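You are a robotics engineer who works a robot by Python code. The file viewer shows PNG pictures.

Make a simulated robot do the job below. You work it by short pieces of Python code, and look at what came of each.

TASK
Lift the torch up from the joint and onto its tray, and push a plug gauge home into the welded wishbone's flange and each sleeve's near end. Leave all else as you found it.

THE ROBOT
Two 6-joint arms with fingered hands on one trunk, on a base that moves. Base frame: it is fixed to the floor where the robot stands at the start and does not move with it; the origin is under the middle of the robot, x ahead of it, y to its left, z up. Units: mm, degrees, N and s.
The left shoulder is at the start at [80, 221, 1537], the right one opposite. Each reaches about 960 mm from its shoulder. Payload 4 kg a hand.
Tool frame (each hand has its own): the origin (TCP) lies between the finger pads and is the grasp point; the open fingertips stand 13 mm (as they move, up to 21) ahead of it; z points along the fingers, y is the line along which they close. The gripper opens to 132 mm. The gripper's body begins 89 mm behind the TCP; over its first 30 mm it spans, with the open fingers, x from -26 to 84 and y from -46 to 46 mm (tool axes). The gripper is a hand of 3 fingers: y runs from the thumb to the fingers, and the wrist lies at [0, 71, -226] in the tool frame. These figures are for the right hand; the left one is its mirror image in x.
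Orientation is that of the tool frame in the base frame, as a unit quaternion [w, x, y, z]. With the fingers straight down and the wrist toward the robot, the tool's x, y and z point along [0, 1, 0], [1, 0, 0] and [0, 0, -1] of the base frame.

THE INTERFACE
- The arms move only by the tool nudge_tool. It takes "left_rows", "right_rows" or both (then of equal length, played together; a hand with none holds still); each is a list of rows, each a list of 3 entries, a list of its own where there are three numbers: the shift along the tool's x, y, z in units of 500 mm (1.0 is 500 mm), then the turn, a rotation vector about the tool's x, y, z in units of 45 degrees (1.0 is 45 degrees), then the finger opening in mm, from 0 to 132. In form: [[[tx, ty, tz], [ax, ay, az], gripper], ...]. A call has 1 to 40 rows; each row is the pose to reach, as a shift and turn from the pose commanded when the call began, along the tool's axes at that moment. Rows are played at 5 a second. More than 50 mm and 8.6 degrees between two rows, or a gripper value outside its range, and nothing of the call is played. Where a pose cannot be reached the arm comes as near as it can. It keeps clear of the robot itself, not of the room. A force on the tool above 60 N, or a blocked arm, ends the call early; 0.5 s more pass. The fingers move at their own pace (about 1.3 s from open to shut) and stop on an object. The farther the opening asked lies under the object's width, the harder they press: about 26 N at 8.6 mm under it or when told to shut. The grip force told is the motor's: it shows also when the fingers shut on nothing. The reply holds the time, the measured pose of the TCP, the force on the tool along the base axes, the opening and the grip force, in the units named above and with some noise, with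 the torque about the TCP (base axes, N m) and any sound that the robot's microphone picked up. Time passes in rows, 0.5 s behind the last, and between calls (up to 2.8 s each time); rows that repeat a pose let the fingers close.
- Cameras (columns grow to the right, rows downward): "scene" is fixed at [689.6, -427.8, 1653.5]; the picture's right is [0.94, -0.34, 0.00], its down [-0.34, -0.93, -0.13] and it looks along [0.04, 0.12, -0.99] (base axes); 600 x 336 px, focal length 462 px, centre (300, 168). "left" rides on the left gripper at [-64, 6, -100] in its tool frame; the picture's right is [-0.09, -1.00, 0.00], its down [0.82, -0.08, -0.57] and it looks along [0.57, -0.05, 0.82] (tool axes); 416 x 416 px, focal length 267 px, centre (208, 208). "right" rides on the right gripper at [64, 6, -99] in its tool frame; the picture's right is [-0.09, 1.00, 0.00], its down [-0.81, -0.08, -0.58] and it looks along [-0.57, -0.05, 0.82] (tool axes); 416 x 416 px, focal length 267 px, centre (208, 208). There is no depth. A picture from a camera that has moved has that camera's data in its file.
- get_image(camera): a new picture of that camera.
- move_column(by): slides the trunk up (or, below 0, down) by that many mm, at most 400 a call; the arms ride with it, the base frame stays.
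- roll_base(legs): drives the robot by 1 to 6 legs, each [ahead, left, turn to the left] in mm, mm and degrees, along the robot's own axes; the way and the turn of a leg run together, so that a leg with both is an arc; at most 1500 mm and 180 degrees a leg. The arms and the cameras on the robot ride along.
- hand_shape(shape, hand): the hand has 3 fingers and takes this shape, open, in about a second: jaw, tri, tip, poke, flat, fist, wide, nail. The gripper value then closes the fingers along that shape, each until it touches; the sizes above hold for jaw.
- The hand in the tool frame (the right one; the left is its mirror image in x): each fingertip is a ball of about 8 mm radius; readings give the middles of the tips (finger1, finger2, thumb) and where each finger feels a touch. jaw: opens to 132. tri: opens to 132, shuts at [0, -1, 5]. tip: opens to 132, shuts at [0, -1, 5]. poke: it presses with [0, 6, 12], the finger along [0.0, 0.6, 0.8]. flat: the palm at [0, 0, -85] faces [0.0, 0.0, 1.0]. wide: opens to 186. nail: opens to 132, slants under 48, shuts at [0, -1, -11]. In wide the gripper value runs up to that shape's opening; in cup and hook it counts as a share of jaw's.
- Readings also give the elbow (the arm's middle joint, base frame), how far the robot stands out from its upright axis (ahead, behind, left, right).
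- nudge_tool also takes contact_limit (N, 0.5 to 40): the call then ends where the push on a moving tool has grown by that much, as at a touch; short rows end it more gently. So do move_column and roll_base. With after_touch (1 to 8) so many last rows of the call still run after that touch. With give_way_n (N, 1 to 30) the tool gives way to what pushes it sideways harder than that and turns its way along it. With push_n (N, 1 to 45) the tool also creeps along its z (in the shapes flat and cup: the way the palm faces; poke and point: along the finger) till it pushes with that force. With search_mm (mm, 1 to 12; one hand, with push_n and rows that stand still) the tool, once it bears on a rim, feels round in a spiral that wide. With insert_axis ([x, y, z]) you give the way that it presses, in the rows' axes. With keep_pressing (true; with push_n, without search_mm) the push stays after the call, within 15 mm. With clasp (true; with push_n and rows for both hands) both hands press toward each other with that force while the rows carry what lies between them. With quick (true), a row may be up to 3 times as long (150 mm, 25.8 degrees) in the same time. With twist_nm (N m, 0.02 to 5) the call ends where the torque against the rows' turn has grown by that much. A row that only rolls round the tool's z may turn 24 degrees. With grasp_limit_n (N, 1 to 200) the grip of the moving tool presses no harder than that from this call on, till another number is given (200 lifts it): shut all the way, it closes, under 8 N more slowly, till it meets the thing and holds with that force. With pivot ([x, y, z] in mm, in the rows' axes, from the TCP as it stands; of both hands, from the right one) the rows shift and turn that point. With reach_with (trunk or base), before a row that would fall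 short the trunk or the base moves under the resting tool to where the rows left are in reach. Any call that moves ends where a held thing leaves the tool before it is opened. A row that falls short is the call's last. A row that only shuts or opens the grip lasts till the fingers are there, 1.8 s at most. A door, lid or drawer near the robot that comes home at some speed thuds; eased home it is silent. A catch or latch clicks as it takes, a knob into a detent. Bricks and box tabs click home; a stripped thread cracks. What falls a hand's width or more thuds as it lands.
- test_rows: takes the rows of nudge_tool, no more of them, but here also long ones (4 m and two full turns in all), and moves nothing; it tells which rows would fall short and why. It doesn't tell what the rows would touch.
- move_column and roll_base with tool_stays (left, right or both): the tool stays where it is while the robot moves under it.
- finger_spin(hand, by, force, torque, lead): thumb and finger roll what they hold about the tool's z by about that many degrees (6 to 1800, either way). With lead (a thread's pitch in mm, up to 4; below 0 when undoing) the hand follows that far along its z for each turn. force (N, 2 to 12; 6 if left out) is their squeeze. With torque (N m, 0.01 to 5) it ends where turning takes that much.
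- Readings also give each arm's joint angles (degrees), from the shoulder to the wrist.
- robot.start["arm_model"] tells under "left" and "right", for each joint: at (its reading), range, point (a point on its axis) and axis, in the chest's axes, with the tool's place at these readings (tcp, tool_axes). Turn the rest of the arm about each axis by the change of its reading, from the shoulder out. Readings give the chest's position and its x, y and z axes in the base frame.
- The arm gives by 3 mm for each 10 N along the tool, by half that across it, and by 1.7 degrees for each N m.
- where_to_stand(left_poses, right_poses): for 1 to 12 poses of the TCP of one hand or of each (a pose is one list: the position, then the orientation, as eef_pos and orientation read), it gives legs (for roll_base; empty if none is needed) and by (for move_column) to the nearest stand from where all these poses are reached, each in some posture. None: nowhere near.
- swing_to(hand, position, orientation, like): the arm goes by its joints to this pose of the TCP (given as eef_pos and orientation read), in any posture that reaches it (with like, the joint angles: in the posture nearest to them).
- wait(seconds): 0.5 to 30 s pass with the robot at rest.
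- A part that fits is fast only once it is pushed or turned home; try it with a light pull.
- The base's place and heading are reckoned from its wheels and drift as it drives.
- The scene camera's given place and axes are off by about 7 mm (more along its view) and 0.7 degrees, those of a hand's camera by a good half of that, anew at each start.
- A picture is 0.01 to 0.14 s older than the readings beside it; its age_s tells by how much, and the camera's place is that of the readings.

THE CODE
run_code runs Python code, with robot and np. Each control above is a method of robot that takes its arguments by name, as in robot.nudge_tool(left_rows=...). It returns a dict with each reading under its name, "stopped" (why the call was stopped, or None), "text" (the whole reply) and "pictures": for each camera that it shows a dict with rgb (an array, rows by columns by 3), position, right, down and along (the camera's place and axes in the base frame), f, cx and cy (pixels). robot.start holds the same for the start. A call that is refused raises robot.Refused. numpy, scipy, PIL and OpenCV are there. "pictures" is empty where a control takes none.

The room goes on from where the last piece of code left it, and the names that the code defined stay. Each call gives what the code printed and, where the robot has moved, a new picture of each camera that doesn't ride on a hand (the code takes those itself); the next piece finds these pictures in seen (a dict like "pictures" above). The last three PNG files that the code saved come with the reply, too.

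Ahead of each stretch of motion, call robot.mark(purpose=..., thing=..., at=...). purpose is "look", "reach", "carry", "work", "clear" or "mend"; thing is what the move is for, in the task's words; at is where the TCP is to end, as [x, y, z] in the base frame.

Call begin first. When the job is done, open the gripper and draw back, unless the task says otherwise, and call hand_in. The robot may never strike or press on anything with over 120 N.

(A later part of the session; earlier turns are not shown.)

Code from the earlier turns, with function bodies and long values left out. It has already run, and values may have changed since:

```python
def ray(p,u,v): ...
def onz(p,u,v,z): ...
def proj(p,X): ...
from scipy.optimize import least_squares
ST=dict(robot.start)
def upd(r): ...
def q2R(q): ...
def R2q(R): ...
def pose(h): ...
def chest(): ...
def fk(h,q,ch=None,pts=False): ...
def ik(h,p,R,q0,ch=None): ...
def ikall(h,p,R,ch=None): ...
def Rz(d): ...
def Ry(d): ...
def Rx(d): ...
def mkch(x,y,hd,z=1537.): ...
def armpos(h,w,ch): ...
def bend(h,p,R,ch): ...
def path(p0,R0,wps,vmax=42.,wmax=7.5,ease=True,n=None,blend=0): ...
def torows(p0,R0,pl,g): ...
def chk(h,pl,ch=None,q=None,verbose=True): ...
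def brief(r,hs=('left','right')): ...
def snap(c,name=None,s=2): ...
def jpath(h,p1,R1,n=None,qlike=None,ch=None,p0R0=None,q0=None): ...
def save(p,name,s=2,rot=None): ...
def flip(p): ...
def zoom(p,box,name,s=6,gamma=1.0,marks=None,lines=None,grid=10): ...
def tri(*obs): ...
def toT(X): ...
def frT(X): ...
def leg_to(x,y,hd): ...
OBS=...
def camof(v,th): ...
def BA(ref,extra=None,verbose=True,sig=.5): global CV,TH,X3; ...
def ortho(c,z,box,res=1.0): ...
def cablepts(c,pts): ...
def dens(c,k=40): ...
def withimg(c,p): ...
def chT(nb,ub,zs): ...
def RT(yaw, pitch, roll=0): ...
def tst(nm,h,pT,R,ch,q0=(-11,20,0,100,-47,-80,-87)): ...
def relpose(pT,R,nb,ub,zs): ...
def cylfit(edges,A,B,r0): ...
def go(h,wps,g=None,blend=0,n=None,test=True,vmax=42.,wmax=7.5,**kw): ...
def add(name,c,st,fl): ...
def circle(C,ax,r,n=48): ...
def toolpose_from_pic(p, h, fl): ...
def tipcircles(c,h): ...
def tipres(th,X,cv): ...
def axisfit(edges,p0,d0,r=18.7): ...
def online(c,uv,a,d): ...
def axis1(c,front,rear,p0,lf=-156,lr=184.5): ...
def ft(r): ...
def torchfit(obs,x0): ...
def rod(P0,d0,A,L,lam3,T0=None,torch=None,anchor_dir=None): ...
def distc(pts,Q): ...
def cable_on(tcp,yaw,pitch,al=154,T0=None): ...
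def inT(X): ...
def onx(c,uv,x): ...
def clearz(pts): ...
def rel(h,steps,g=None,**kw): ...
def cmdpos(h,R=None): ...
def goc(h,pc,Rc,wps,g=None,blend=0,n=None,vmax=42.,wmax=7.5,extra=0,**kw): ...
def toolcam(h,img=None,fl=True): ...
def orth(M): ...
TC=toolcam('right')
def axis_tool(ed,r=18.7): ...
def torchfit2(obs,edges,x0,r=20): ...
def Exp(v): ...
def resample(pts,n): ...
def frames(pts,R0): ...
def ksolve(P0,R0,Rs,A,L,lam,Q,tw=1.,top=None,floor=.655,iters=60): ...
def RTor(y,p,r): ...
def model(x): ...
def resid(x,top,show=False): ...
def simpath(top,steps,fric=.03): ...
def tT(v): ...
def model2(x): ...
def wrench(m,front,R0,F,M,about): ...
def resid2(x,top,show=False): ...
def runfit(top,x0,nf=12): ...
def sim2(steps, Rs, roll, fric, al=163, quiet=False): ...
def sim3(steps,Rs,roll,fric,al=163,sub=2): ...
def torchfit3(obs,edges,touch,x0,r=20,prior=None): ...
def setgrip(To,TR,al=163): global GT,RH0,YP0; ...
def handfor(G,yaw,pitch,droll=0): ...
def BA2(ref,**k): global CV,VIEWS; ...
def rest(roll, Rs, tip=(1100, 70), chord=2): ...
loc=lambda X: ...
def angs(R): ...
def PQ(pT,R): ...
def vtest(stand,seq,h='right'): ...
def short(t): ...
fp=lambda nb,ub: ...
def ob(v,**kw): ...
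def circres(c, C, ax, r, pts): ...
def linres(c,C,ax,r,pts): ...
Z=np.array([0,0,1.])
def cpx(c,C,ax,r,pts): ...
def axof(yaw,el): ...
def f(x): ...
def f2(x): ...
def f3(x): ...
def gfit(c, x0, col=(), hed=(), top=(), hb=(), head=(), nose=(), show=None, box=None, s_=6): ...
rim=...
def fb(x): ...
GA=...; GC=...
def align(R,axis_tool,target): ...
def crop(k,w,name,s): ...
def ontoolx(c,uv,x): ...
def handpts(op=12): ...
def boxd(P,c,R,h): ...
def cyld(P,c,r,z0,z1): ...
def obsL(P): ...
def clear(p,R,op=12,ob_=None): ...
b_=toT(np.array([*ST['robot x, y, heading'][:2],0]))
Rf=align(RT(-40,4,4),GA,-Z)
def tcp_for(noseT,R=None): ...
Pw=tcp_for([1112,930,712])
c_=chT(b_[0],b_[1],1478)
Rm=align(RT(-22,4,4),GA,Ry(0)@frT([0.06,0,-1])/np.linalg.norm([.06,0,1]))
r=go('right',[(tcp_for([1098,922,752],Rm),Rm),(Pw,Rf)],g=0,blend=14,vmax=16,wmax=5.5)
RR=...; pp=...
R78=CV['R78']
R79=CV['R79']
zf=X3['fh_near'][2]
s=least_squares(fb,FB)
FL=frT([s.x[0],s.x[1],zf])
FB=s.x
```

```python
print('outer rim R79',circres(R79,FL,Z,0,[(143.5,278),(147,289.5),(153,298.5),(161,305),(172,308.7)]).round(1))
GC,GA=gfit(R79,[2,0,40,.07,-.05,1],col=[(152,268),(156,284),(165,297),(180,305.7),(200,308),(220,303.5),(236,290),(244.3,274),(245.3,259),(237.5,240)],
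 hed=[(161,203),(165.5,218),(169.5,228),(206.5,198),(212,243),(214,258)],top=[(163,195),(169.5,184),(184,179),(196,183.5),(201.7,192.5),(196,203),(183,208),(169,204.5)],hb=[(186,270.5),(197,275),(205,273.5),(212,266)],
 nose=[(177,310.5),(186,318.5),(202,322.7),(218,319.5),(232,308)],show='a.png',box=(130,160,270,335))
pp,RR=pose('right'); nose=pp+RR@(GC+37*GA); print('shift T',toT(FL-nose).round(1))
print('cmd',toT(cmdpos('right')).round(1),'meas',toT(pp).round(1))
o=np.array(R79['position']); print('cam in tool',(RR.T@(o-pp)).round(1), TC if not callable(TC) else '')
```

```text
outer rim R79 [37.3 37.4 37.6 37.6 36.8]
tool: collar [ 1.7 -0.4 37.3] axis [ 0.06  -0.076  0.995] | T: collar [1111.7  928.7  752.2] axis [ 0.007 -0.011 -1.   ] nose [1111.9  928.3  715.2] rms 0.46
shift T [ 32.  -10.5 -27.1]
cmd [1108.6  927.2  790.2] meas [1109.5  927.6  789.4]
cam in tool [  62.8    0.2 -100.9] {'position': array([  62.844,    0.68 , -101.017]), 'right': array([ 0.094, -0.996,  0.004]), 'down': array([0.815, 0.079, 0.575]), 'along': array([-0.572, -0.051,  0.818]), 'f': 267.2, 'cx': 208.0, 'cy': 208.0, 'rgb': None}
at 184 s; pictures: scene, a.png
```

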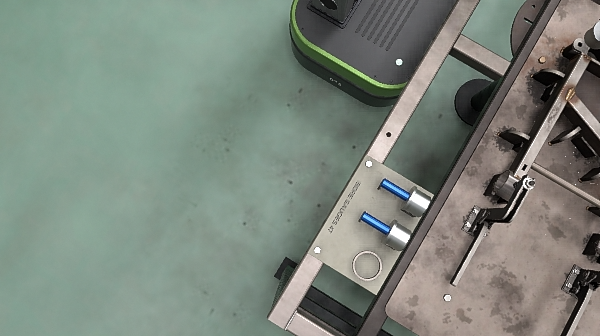

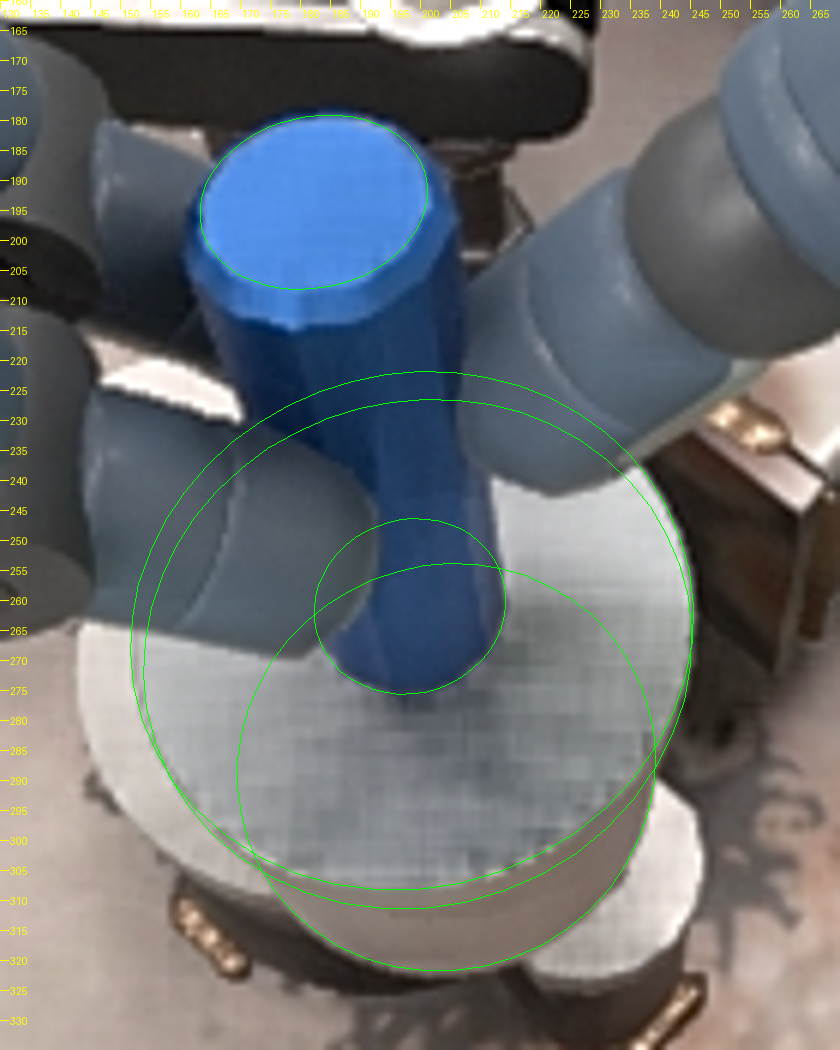

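```python
pp,RR=pose('right')
P1=pp+frT([14,-4,-16]); P2=pp+frT([32,-10.5,-20])
robot.mark(purpose='carry',thing='plug gauge',at=P2.tolist())
r=go('right',[(P1,RR),(P2,RR)],g=0,blend=8,vmax=8,contact_limit=5)
if r:
    ft(r); add('R80','right',6,True); pp,RR=pose('right'); C=pp+RR@GC; a=RR@GA
    zoom(CV['R80'],(100,130,400,400),'a.png',s=4.4,gamma=.8,grid=10,lines=[circle(FL,Z,23.3),circle(FL,Z,37.3)],marks=[X3[k] for k in ['boltB','fh_near','fh_far','tack2','tack1','pcorner']])
```

```text
t 186.0 stopped: None
right [1432.0, -306.5, 769.8] [0.051, 0.714, 0.699, -0.001] F [0.5, -0.1, -5.2] T [-0.01, 0.04, 0.0] w 12.5 26.6 q [-24.1, 21.3, 0.0, 50.9, -18.4, -103.3, -23.4]
base [1172.9, 132.5, -50.7] chest [1175.8, 128.0, 1476.8]
  > right_touch: [[6.7, 9.2, 4.5], [-8.3, 9.0, 3.6], [-1.9, -4.8, 3.4]]
  > right joints allow a turn about the tool's z of: [200.0, -140.0]
TCP in table frame [1141.   918.   769.8] tips [[12.2, 11.6, 4.3], [-11.6, 11.9, 4.3], [0.7, -10.7, 2.5]]
T-frame F [ 0.393  0.325 -5.2  ] T [-0.037  0.017  0.   ] | tool F [0.29  0.129 5.215] T [ 0.04  -0.011 -0.004]
pic 80 right [1431.3 -236.2  863.4] [-0.009 -0.63  -0.776]
at 186 s; pictures: scene, a.png
```

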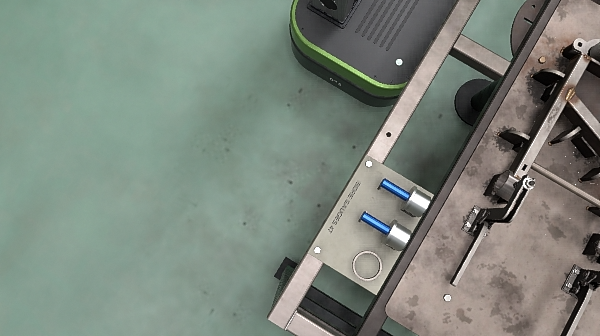

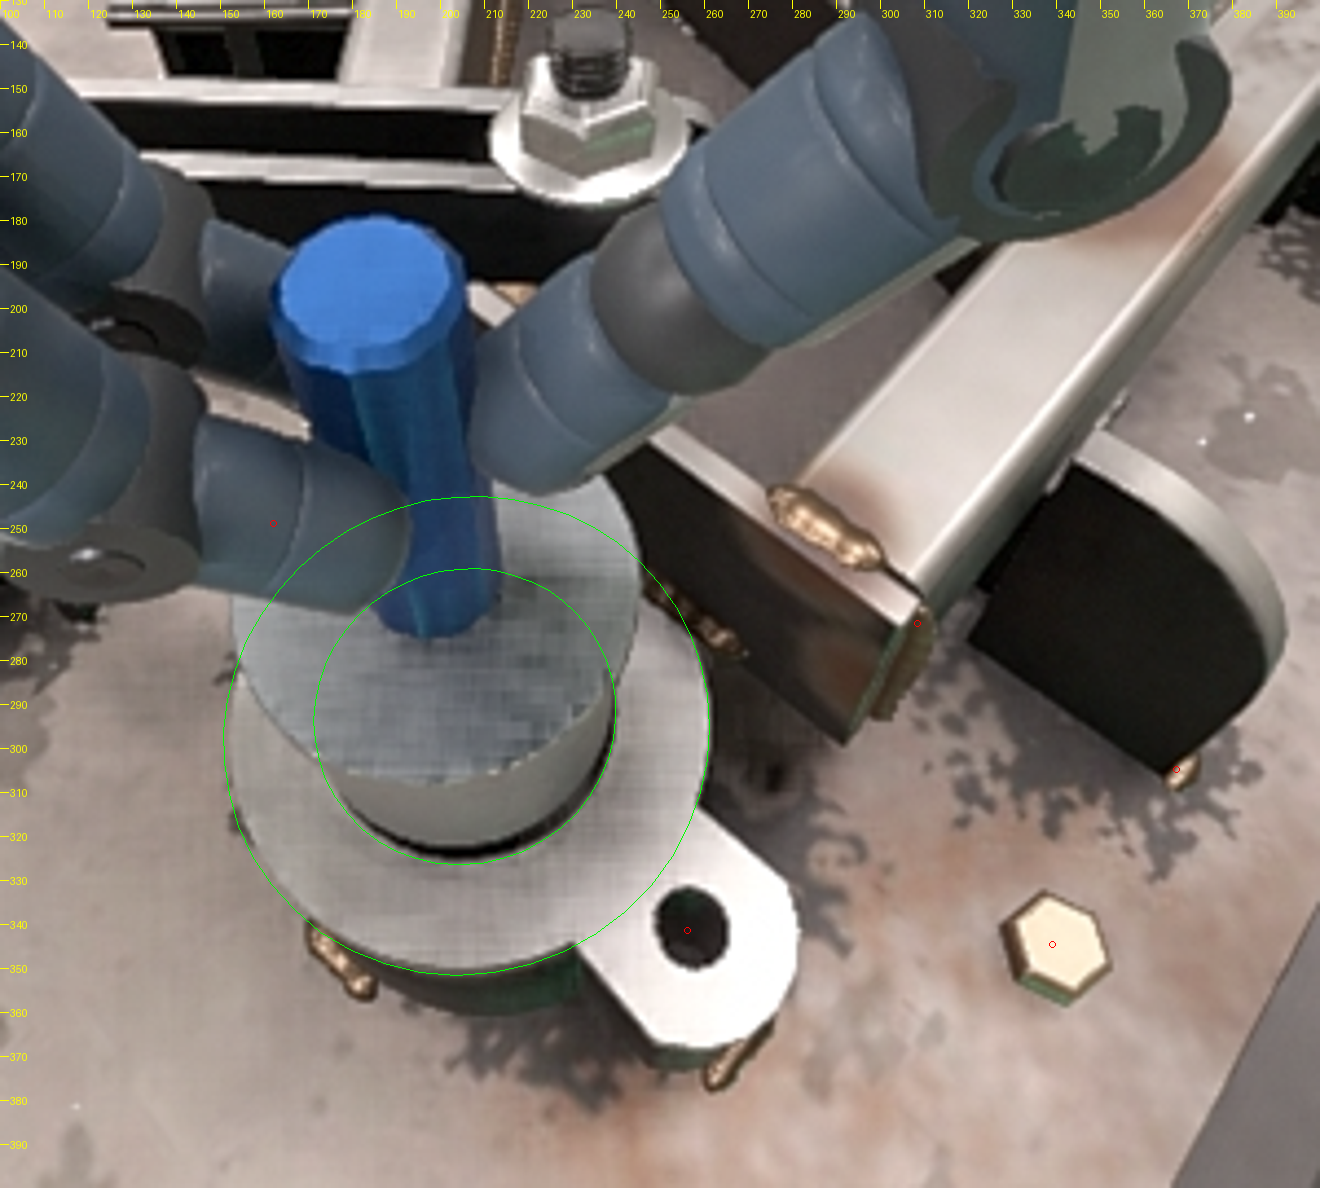

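```python
R80=CV['R80']
ob('R80',boltB=(340.3,344.3),tack2=(368.7,305),fh_near=(257,340.7),pcorner=(305,272)); OBS['pcorner']['R79']=(264,244.7)
BA2(6,verbose=False); R80=CV['R80'];R78=CV['R78'];R79=CV['R79']; zf=X3['fh_near'][2]; print(toT(X3['fh_near']).round(1))
zoom(R80,(140,255,270,360),'b.png',s=10,gamma=.8,grid=5)
```

```text
[1099.4  919.1  688.3]
at 186 s; pictures: b.png
```

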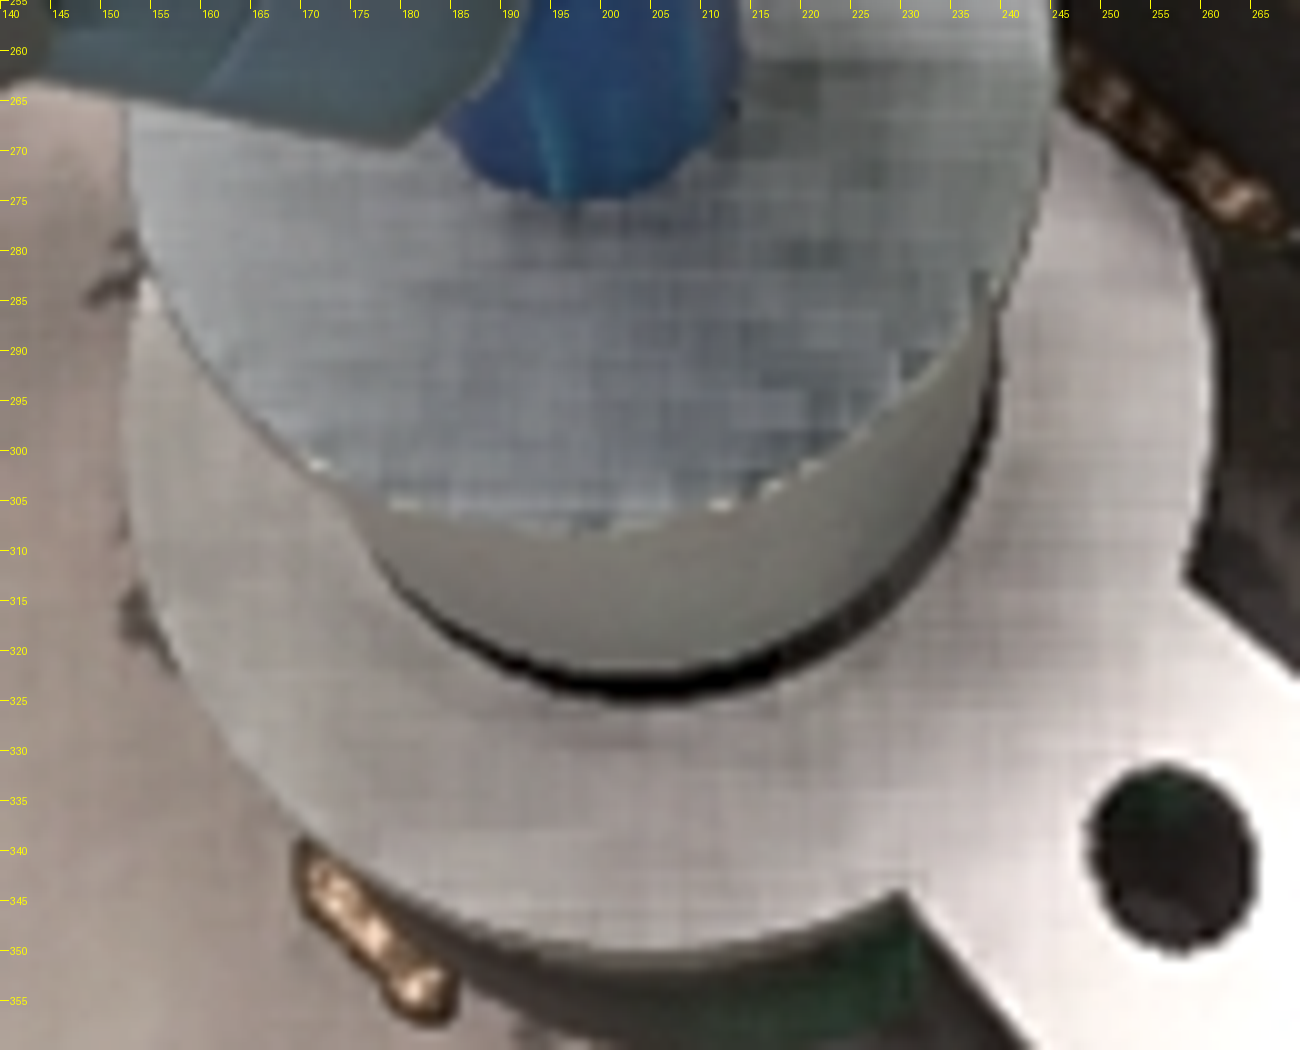

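```python
rim2=[(181,315.3),(190,322),(204,325.5),(217,323.3),(229,316),(237,304.5),(240,293)]
out2=[(152.3,297),(155,315),(164,332),(180,344.5),(203,349.8),(225,346),(259,308),(261.3,294),(259,279)]
s=least_squares(lambda x:np.r_[circres(R80,frT([x[0],x[1],zf]),Z,x[2],rim2),circres(R80,frT([x[0],x[1],zf]),Z,x[3],out2),circres(R78,frT([x[0],x[1],zf]),Z,x[2],rim)*.4],[1144,918,23,37]); print(s.x.round(2),s.fun.round(1)); FL=frT([s.x[0],s.x[1],zf])
GC,GA=gfit(R80,[2,0,40,.07,-.05,1],col=[(152.7,268),(156.5,284),(165,296.5),(180,305.3),(200,307.8),(220,302.5),(236,288.5),(244.5,273),(245.7,260),(237.7,239.5)],
 hed=[(161.7,203),(166,218),(170,228),(207,198),(212.3,243),(214.3,258)],top=[(163.5,195),(170,184),(184.5,179),(196.5,183.5),(202.2,192.5),(196.5,203),(183.5,208),(169.5,204.5)],hb=[(186.3,270.3),(197.5,275),(205,273.7),(212,266)],
 nose=[(177.5,310.5),(188,318.7),(203,322),(218,319.3),(231,309),(237.5,296)])
pp,RR=pose('right'); nose=pp+RR@(GC+37*GA); print('shift T',toT(FL-nose).round(1))
zn=nose[2]+1
s=least_squares(lambda x:circres(R80,frT([x[0],x[1],zn]),Z,22.7,[(177.5,310.5),(188,318.7),(203,322),(218,319.3),(231,309),(237.5,296)]),[1144,918]); print('nose by its edge',s.x.round(1),s.fun.round(1))
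```

```text
[1143.98  917.53   22.97   36.81] [ 0.   0.1  0.1  0.   0.  -0.1 -0.  -0.2 -0.1  0.3  0.2 -0.1 -0.1 -0.2  0.1  0.2  0.1 -0.1 -0.2 -0.1 -0.1 -0.   0.1  0.2 -0.  -0.1]
tool: collar [ 0.  -0.6 39.6] axis [ 0.06  -0.075  0.995] | T: collar [1144.6  917.8  730.4] axis [ 0.008 -0.011 -1.   ] nose [1144.9  917.4  693.4] rms 0.39
shift T [-0.9  0.1 -5.1]
nose by its edge [1144.4  918. ] [-0.  -0.  -0.1  0.2  0.  -0.1]
at 186 s; pictures: none, as the robot has not moved
```

```python
pp,RR=pose('right'); dn=RR.T@(-Z)
robot.mark(purpose='work',thing="plug gauge into the flange",at=(pp+[0,0,-37]).tolist())
z0=pp[2]
r=rel('right',[(0,0,0)]*3,g=0,push_n=15,search_mm=3,insert_axis=dn.tolist()); ft(r); print('went',(z0-pose('right')[0][2]).round(1))
add('R81','right',6,True)
zoom(CV['R81'],(100,130,400,400),'a.png',s=4.4,gamma=.8,grid=10,lines=[circle(FL+Z*5,Z,26),circle(FL,Z,36.8)])
```

```text
t 205.8 stopped: None
right [1431.8, -307.4, 731.1] [0.052, 0.713, 0.699, -0.002] F [-2.8, -0.6, 3.6] T [0.16, -0.03, 0.02] w 12.3 26.1 q [-24.0, 27.4, 0.0, 33.3, -17.9, -92.2, -19.8]
base [1172.9, 132.6, -50.7] chest [1174.9, 128.6, 1476.9]
  > right_touch: [[6.7, 7.4, 6.9], [-8.4, 7.9, 2.6], [0.2, -5.1, 2.4]]
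  > right joints allow a turn about the tool's z of: [200.0, -140.0]
  > the right tool went since the first touch: [-0.1, 0.5, 0.3]
TCP in table frame [1141.6  917.3  731.1] tips [[11.6, 9.9, 3.0], [-11.8, 11.4, 2.8], [0.7, -10.7, 2.5]]
T-frame F [-1.3   -2.551  3.6  ] T [0.124 0.105 0.02 ] | tool F [-0.933 -2.525 -3.73 ] T [-0.028  0.162 -0.006]
went 38.7
pic 81 right [1431.3 -234.8  824.4] [-0.007 -0.632 -0.775]
at 206 s; pictures: scene, a.png
```

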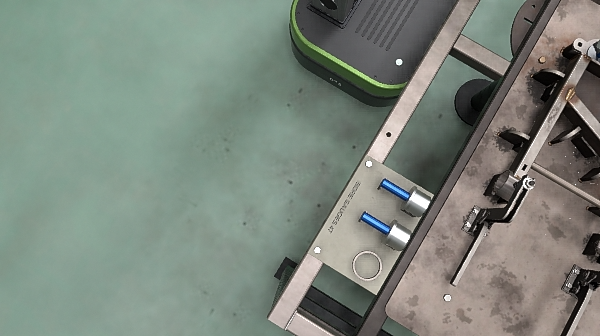

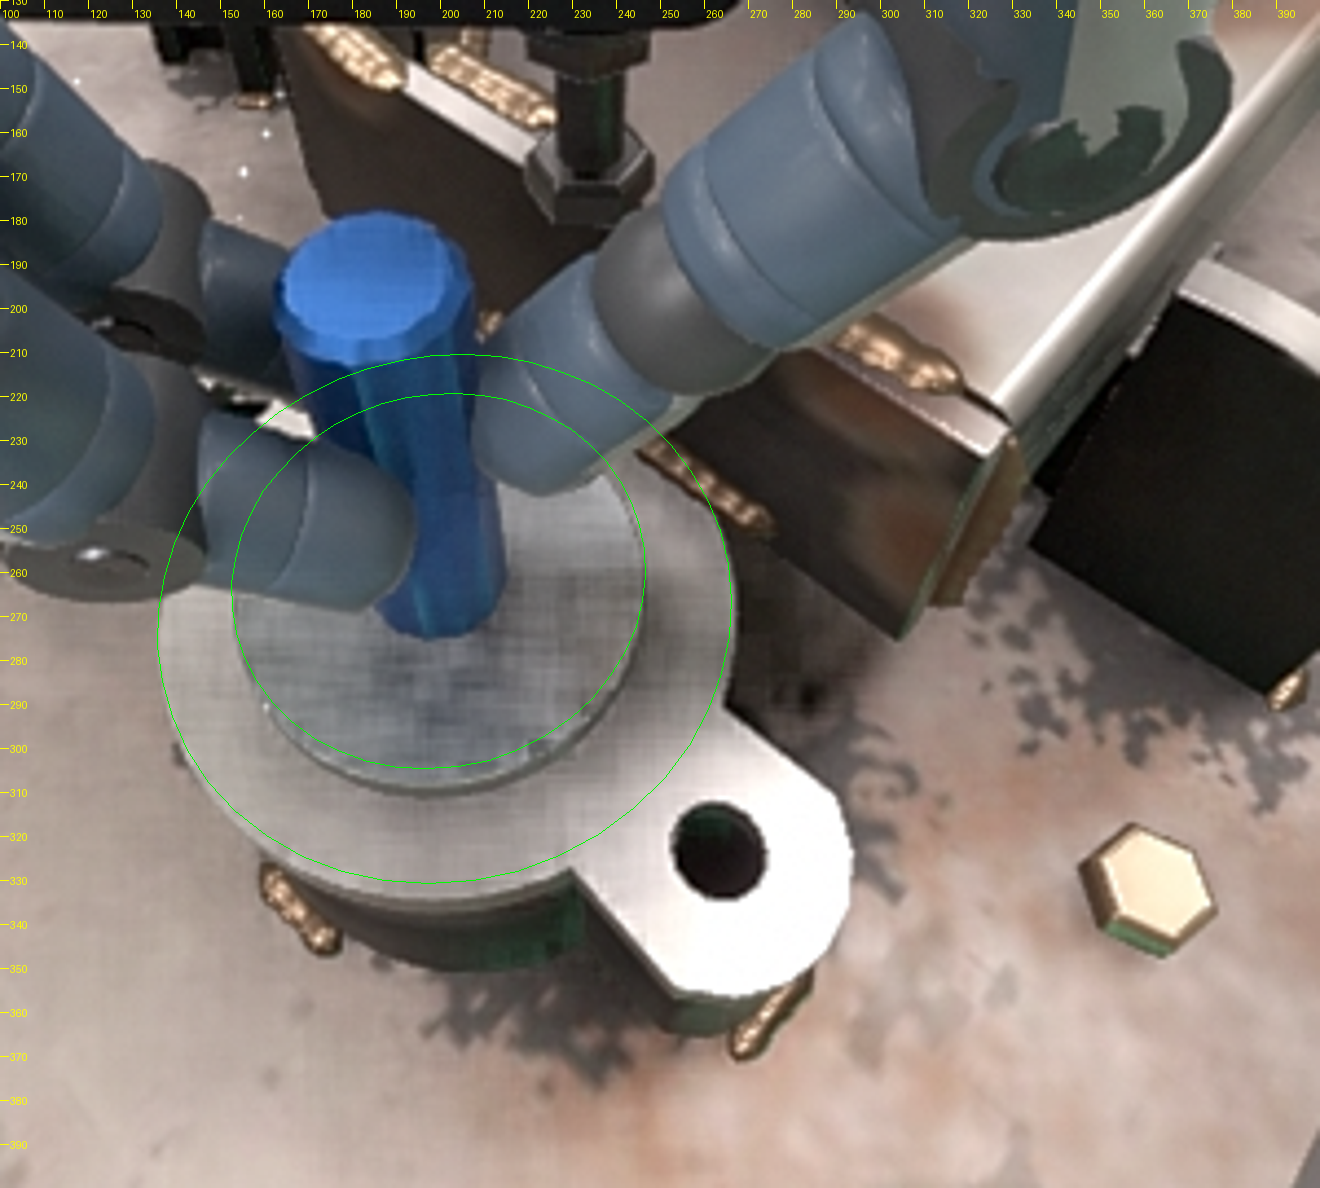

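```python
R81=CV['R81']; print(ST['text'][-400:])
zoom(R81,(130,225,280,345),'a.png',s=9,gamma=.8,grid=5)
```

```text
163.8, 1163.5]
right joints allow a turn about the tool's z of: [200.0, -140.0]
the right tool went since the first touch: [-0.1, 0.5, 0.3]
trunk travel left (down, up): [-730.0, 110.0]
robot x, y, heading: [1172.9, 132.6, -50.7]
stands out: [650.0, 290.0, 388.0, 315.0]
chest position: [1174.9, 128.6, 1476.9]
chest axes: [[0.631, -0.7758, -0.0022], [0.7758, 0.631, -0.0003], [0.0016, -0.0015, 1.0]]
at 206 s; pictures: a.png
```

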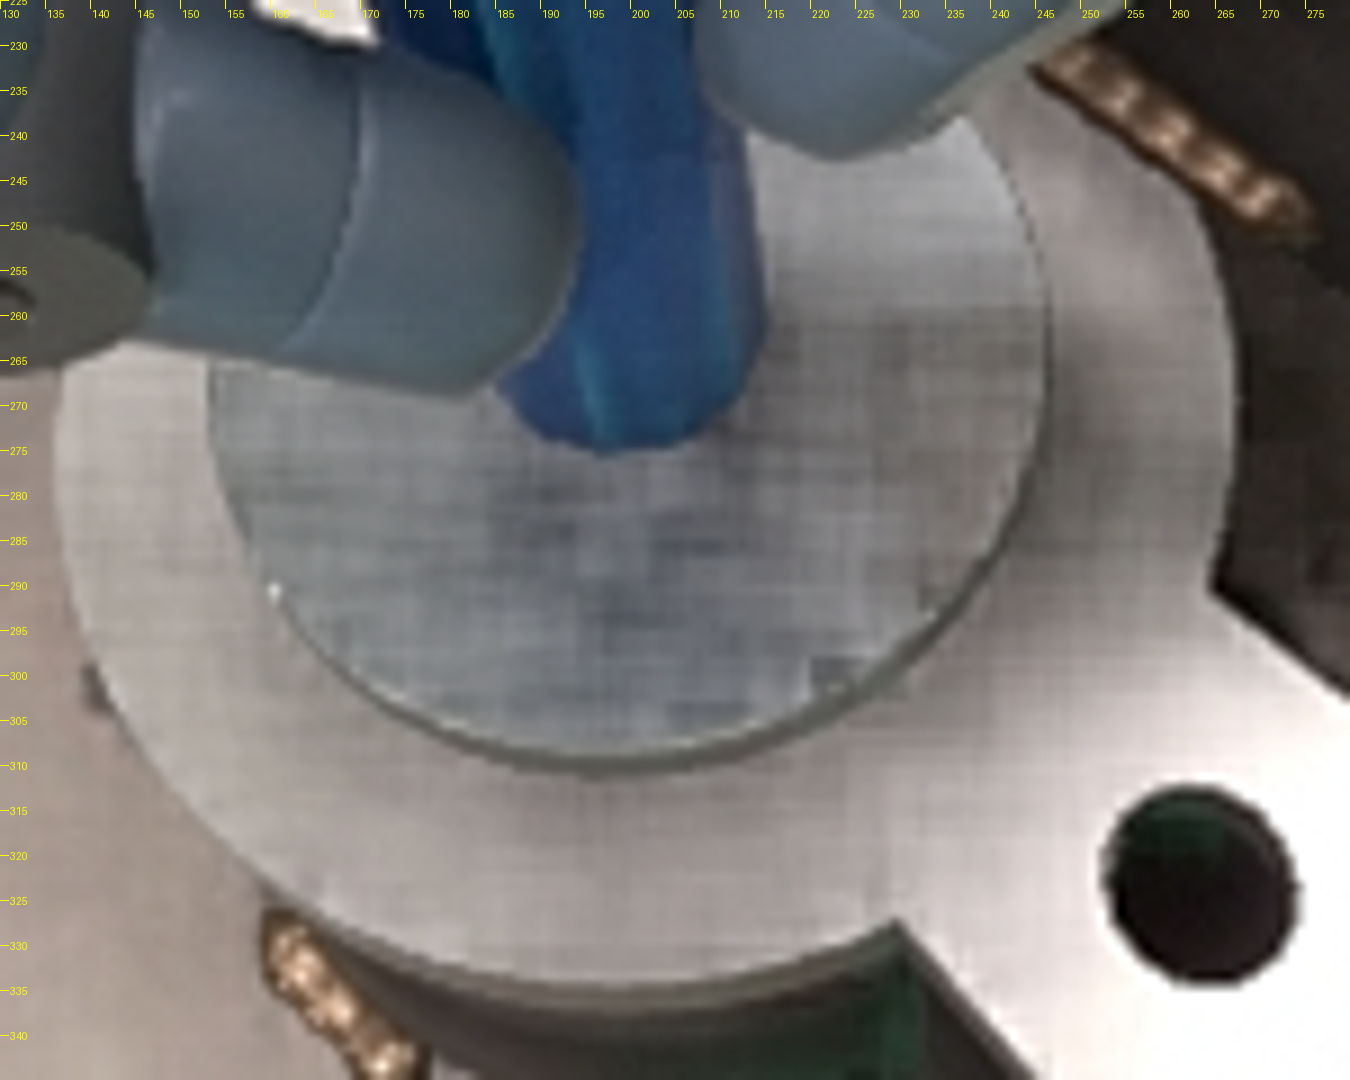

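```python
outr=[(136,275),(139.5,296),(150,315),(170,329),(198,334.3),(222,330.5),(266,284),(267.7,268),(264,250)]
low=[(166,299.5),(178,307.5),(197,311.8),(215,308.5),(231,299.5),(242,286),(246.5,270)]
s=least_squares(lambda x:circres(R81,frT([x[0],x[1],zf]),Z,x[2],outr),[1144,918,37]); print('flange',s.x.round(2),s.fun.round(1)); c0=s.x
s=least_squares(lambda x:circres(R81,frT([c0[0],c0[1],zf+x[0]]),Z,x[1],low),[0,26]); print('collar underside above face, r',s.x.round(2),s.fun.round(1))
pp,RR=pose('right')
for op in (12,24,30): print(op,[np.round(clear(pp+RR@np.array([0,dy,0])+[0,0,dz],RR,op)).tolist() for dy,dz in [(0,0),(2,0),(2,15),(2,30),(2,50)]])
```

```text
flange [1142.57  918.39   36.91] [-0.1 -0.1  0.3  0.1 -0.2 -0.1 -0.   0.   0. ]
collar underside above face, r [-0.6  25.92] [ 0.5  0.3  0.1 -0.2 -0.2 -0.2 -0.4]
12 [[13.0, 11.0], [14.0, 11.0], [11.0, 11.0], [10.0, 13.0], [12.0, 17.0]]
24 [[15.0, 9.0], [15.0, 11.0], [13.0, 11.0], [12.0, 12.0], [13.0, 15.0]]
30 [[15.0, 7.0], [16.0, 9.0], [13.0, 11.0], [12.0, 11.0], [14.0, 15.0]]
at 206 s; pictures: none, as the robot has not moved
```

```python
b_=toT(np.array([*ST['robot x, y, heading'][:2],0])); print(b_)
R0_=RT(0,-4)
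for st in [(b_[0],b_[1],z) for z in (1330,1290,1260,1230)]+[(680,1000,1300),(690,1020,1330),(640,620,1290),(600,620,1250)]:
    c_=chT(*st); print('--',np.round(st))
    q0_=(60,-10,0,120,-10,-70,-140) if st[1]>800 else (0,-20,0,120,-40,-90,-90)
    tst('g1','right',[912,426,765],R0_,c_,q0_); tst('g2 hi','right',[912,351,830],R0_,c_,q0_);tst('s1','right',[1020,565,702],R0_,c_);tst('s2hi','right',[1270,565,820],R0_,c_);tst('s2','right',[1315,565,702],R0_,c_)
    off=np.array(st)-[b_[0],b_[1],ST['chest position'][2]]
    pre=[(toT(pose('right')[0])+off+[-100,-150,60],RT(0,15))]
    if st[1]>800: pre+=[([930,426,860],RT(0,10))]
    print(short(vtest(st,pre+[([912,426,830],R0_),([912,426,765],R0_),([912,351,765],R0_),([912,351,830],R0_),([1020,565,780],R0_),([1020,565,702],R0_),([1070,565,702],R0_),([1200,565,840],R0_),([1315,565,702],R0_)])))
```

```text
[636.816 993.852   0.   ]
-- [ 637.  994. 1330.]
g1         [  53.   -5.    0.  107.  -27.  -72. -143.] err 0 elbow [721. 770. 954.]
g2 hi      [  59.    6.    0.  106.  -23.  -78. -153.] err 0 elbow [758. 706. 962.]
s1         [  23.   -5.    0.   97.  -38.  -80. -112.] err 0 elbow [721. 772. 954.]
s2hi       [  14.   34.    0.   63.  -40.  -90. -108.] err 0 elbow [ 951.  717. 1041.]
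s2         [ 13.  51.   0.  12. -45. -63. -83.] err 22 elbow [1025.  704. 1125.]
right hand would fall short: row 11 (row 11: the arm is stretched; short by 26.0 mm and 0.0 degrees; the last pose is in reach with the trunk moved by -50.0 mm; with reac
-- [ 637.  994. 1290.]
g1         [  53.   -4.    0.  113.  -26.  -78. -146.] err 0 elbow [725. 764. 914.]
g2 hi      [  59.    8.    0.  110.  -22.  -84. -155.] err 0 elbow [765. 696. 925.]
s1         [  23.   -5.    0.  104.  -38.  -85. -116.] err 0 elbow [720. 773. 914.]
s2hi       [  14.   34.    0.   69.  -40.  -95. -112.] err 0 elbow [ 954.  716. 1003.]
s2         [ 13.  54.   0.  12. -44. -67. -86.] err 5 elbow [1035.  702. 1102.]
right hand would fall short: row 11 (row 11: the arm is stretched; short by 4.0 mm and 0.0 degrees; the last pose is in reach with the trunk moved by -150.0 mm; with reac
-- [ 637.  994. 1260.]
g1         [  53.   -3.    0.  117.  -26.  -83. -148.] err 0 elbow [730. 758. 884.]
g2 hi      [  59.   10.    0.  113.  -22.  -89. -157.] err 0 elbow [771. 685. 898.]
s1         [  23.   -5.    0.  108.  -38.  -89. -119.] err 0 elbow [723. 772. 884.]
s2hi       [  14.   35.    0.   72.  -40.  -98. -114.] err 0 elbow [958. 715. 977.]
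s2         [ 13.  47.   0.  30. -41. -76. -94.] err 0 elbow [1012.  708. 1036.]
every row is in reach
-- [ 637.  994. 1230.]
g1         [  53.   -1.    0.  120.  -26.  -88. -151.] err 0 elbow [737. 749. 855.]
g2 hi      [  59.   12.    0.  116.  -22.  -94. -159.] err 0 elbow [778. 673. 873.]
s1         [  23.   -4.    0.  113.  -38.  -93. -122.] err 0 elbow [727. 770. 854.]
s2hi       [  14.   36.    0.   75.  -40. -101. -117.] err 0 elbow [964. 714. 952.]
s2         [ 13.  45.   0.  41. -40. -82. -99.] err 0 elbow [1001.  710.  991.]
every row is in reach
-- [ 680 1000 1300]
g1         [  60.   -7.    0.  114.  -23.  -74. -151.] err 0 elbow [757. 788. 924.]
g2 hi      [  65.    6.    0.  112.  -19.  -82. -160.] err 0 elbow [793. 713. 931.]
s1         [  28.  -11.    0.  107.  -37.  -81. -118.] err 0 elbow [731. 796. 925.]
s2hi       [  15.   27.    0.   79.  -40.  -96. -115.] err 0 elbow [959. 726. 985.]
s2         [ 14.  37.   0.  42. -41. -76. -97.] err 0 elbow [1012.  717. 1027.]
right hand would fall short: row 2, 3, 4, 5, 6, 7 (row 2: the arm would meet the robot's body; short by 287.0 mm and 3.0 degrees; another posture of the arm reaches the l
-- [ 690 1020 1330]
g1         [  63.   -6.    0.  108.  -22.  -68. -152.] err 0 elbow [771. 801. 954.]
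g2 hi      [  68.    6.    0.  106.  -18.  -76. -160.] err 0 elbow [801. 728. 962.]
s1         [  32.  -11.    0.  102.  -37.  -74. -119.] err 0 elbow [744. 817. 955.]
s2hi       [  18.   26.    0.   76.  -39.  -91. -114.] err 0 elbow [ 960.  740. 1010.]
s2         [ 16.  40.   0.  32. -43. -69. -93.] err 0 elbow [1030.  724. 1068.]
right hand would fall short: row 2, 3, 4, 5, 6, 7, 8 (row 2: the arm would meet the robot's body; short by 298.0 mm and 3.0 degrees; another posture of the arm reaches th
-- [ 640  620 1290]
g1         [ -21.  -26.    0.  130.  -39. -115.  -85.] err 22 elbow [602. 353. 936.]
g2 hi      [  -5.  -24.    0.  141.  -44. -115. -107.] err 8 elbow [601. 390. 933.]
s1         [ -35.   -0.    0.   96.  -33. -115.  -67.] err 31 elbow [750. 420. 915.]
s2hi       [ -23.   40.    0.   60.  -39. -115.  -81.] err 0 elbow [ 969.  503. 1026.]
s2         [-21.  55.   0.  12. -35. -85. -61.] err 22 elbow [1027.  518. 1106.]
right hand would fall short: row 2, 3, 5, 6, 7, 8, 9, 10 (row 2: joint 5 at its end (1 is at the shoulder); short by 75.0 mm and 5.0 degrees; the last pose is in reach wi
-- [ 600  620 1250]
g1         [ -17.  -20.    0.  131.  -41. -115.  -93.] err 39 elbow [592. 373. 885.]
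g2 hi      [  -1.  -18.    0.  141.  -45. -115. -114.] err 32 elbow [603. 398. 882.]
s1         [ -31.    4.    0.   96.  -36. -115.  -74.] err 45 elbow [737. 434. 879.]
s2hi       [ -21.   48.    0.   50.  -39. -113.  -81.] err 0 elbow [ 965.  511. 1030.]
s2         [-20.  59.   0.  12. -36. -87. -64.] err 34 elbow [1001.  516. 1089.]
right hand would fall short: row 2, 3, 4, 5, 6, 7, 8, 9, 10 (row 2: joint 5 at its end (1 is at the shoulder); short by 96.0 mm and 6.0 degrees; the last pose is in reach
at 206 s; pictures: scene
```

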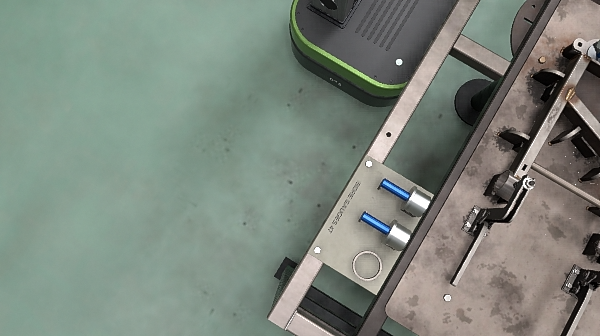

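```python
pp,RR=pose('right'); yv=RR[:,1]*[1,1,0]
Pu=pp+2.5*yv+[0,0,62]
robot.mark(purpose='clear',thing='plug gauge',at=Pu.tolist())
dl=lambda v:RR.T@np.array(v)
steps=[dl(1*yv),dl(2.5*yv)]+[dl(2.5*yv+[0,0,z_]) for z_ in (3,10,20,32,44,55,62)]
r=rel('right',steps,g=[18,27]+[27]*7,contact_limit=12); ft(r)
add('R82','right',6,True)
zoom(CV['R82'],(100,130,400,400),'a.png',s=4.4,gamma=.8,grid=10,lines=[circle(FL+Z*5,Z,26),circle(FL+Z*62,Z,7.4)])
```

```text
t 209.3 stopped: None
right [1435.0, -309.0, 790.5] [0.054, 0.713, 0.699, -0.002] F [-0.2, -0.2, 0.6] T [-0.01, -0.01, -0.02] w 27.0 0.0 q [-24.2, 19.9, 0.0, 56.8, -18.7, -107.2, -24.5]
base [1172.9, 132.5, -50.7] chest [1174.5, 128.4, 1476.6]
  > right joints allow a turn about the tool's z of: [200.0, -140.0]
TCP in table frame [1144.8  918.7  790.5] tips [[12.5, 20.5, 5.3], [-12.4, 20.9, 5.1], [-0.2, -22.5, 3.8]]
T-frame F [ 0.029 -0.281  0.6  ] T [ 0.001 -0.014 -0.02 ] | tool F [-0.251 -0.152 -0.595] T [-0.009 -0.011  0.02 ]
pic 82 right [1434.5 -234.6  884.8] [-0.004 -0.635 -0.772]
at 209 s; pictures: scene, a.png
```

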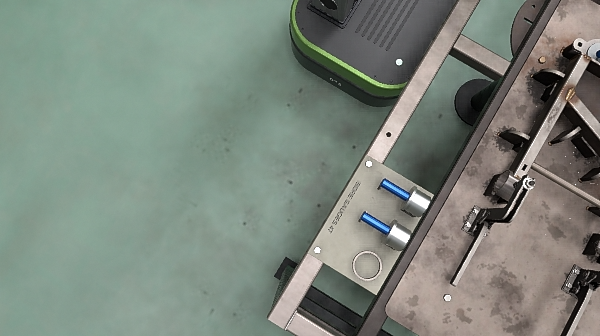

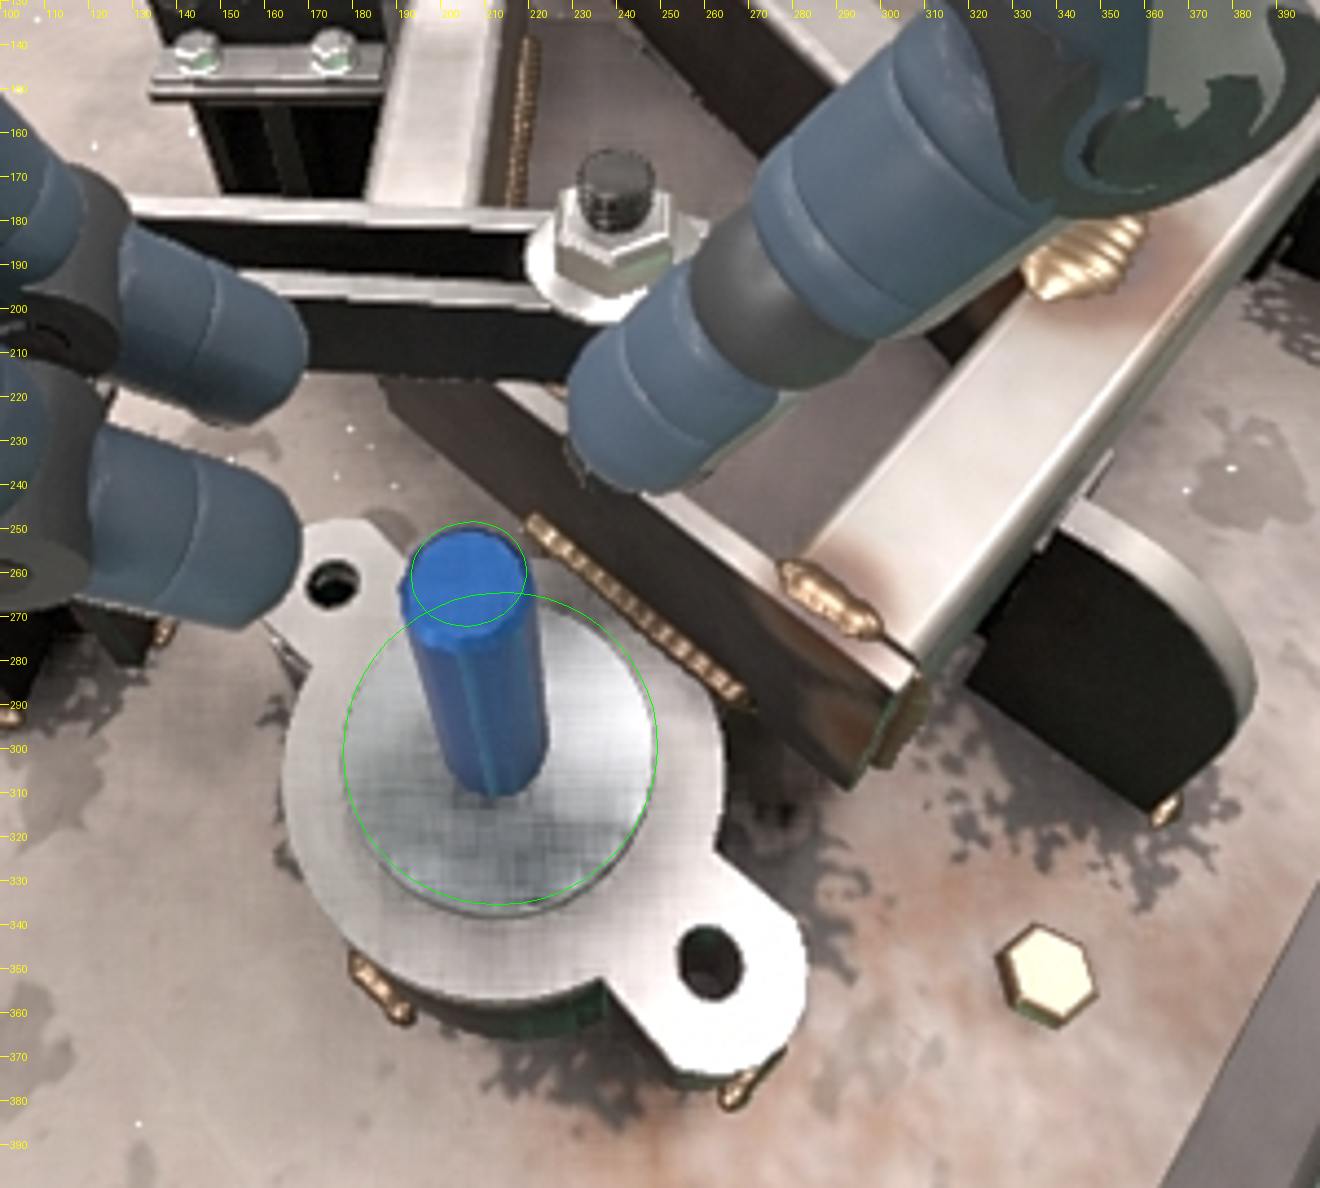

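```python
Ph=frT([908,426,838])
robot.mark(purpose='reach',thing='plug gauge',at=Ph.tolist())
wps=[(frT([1065,912,815]),RT(-22,10,2)),(frT([960,640,852]),RT(-4,6)),(Ph,RT(0,-2))]
n_=len(path(*pose('right'),wps,blend=40,vmax=38,wmax=6)); print(n_)
r=go('right',wps,blend=40,vmax=38,wmax=6,g=[27,27,27,36,46]+[56]*(n_-5))
if r:
    add('R83','right',6,True)
    r=upd(robot.move_column(by=-225,tool_stays='right')); brief(r); print(toT(pose('right')[0]).round(1))
    add('R84','right',6,True)
    zoom(CV['R84'],(0,0,416,416),'a.png',s=2.6,gamma=1,grid=20,marks=[X3[k] for k in ['g1end','g2end','bolt1','gplate','cbolt','sl1','lever1','boltA']])
```

```text
19
t 214.0 stopped: None
right [901.5, -434.0, 838.1] [-0.013, 0.43, 0.903, 0.007] F [0.7, -0.6, -0.5] T [-0.01, -0.02, 0.01] w 55.6 0.0 q [54.7, -6.8, 0.0, 97.3, -26.9, -59.8, -137.9]
base [1172.9, 132.5, -50.7] chest [1172.9, 128.3, 1476.7]
  > right joints allow a turn about the tool's z of: [90.0, -20.0]
TCP in table frame [905.4 425.9 838.1] tips [[11.4, 34.8, 5.2], [-11.7, 36.6, 5.0], [-0.4, -37.0, 2.8]]
pic 83 right [ 868.6 -381.4  938.2] [ 0.302 -0.456 -0.837]
t 217.8 stopped: None
left [1760.2, -131.8, 1122.2] [0.004, -0.454, 0.83, -0.326] F [0.1, -0.1, 0.5] T [0.02, -0.01, 0.02] w 131.9 0.1 q [12.8, 27.0, 0.0, 141.5, 4.3, -93.1, -163.4]
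right [902.0, -434.2, 837.8] [-0.013, 0.43, 0.903, 0.007] F [0.1, 0.2, 0.4] T [-0.02, -0.02, 0.01] w 55.6 0.1 q [54.6, 1.2, 0.0, 127.9, -23.1, -95.0, -154.3]
base [1172.9, 132.5, -50.7] chest [1172.5, 130.2, 1252.2]
[905.8 426.2 837.8]
pic 84 right [ 869.1 -381.6  937.9] [ 0.302 -0.457 -0.837]
at 218 s; pictures: scene, a.png
```

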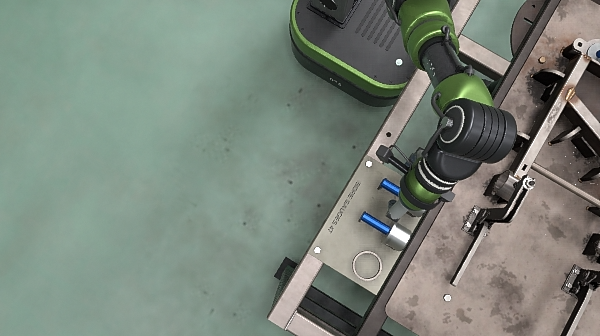

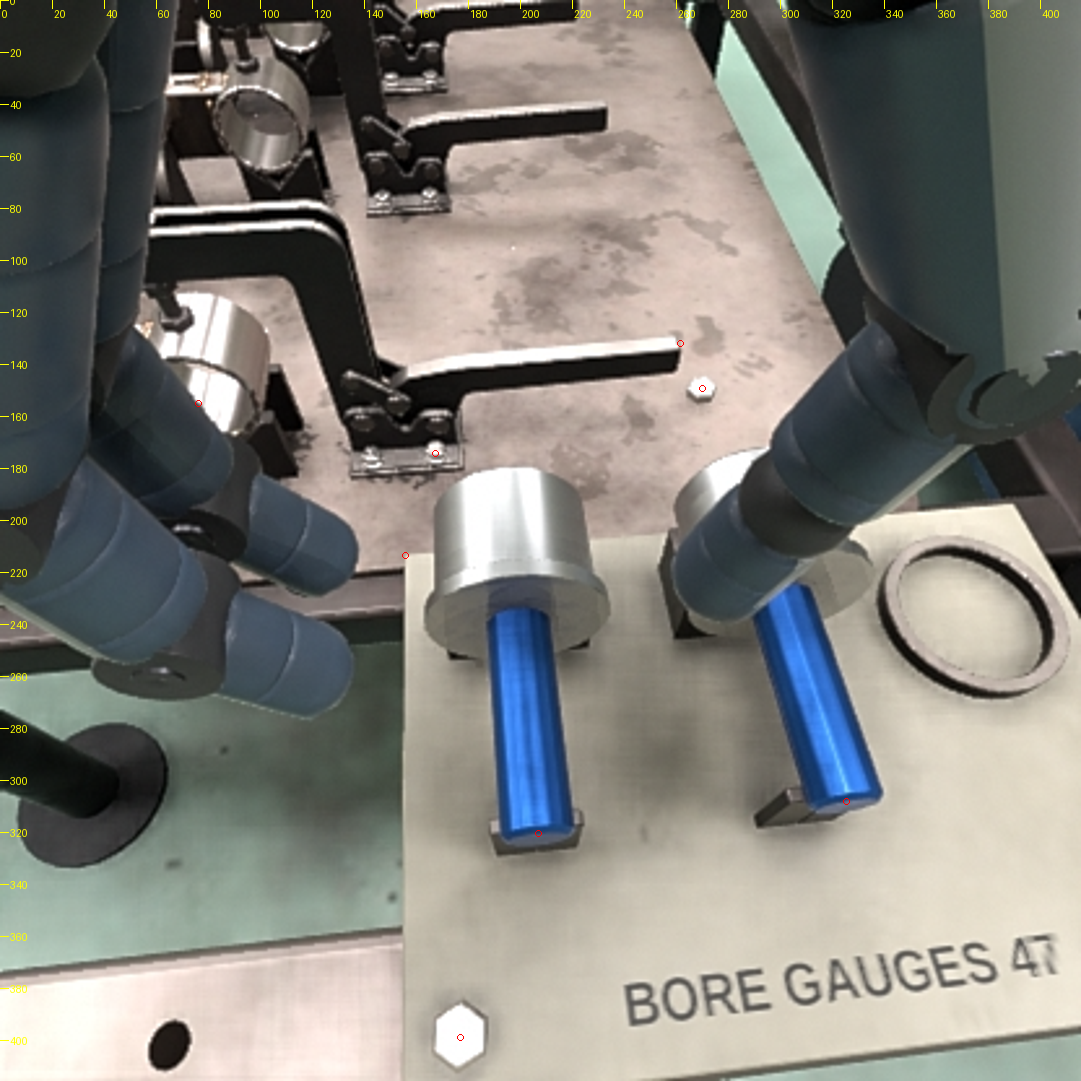

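```python
R84=CV['R84']
zoom(R84,(150,170,350,335),'a.png',s=6.5,gamma=.9,grid=5)
zoom(R84,(50,0,190,190),'b.png',s=7,gamma=.8,grid=5)
```

```text
at 218 s; pictures: a.png, b.png
```

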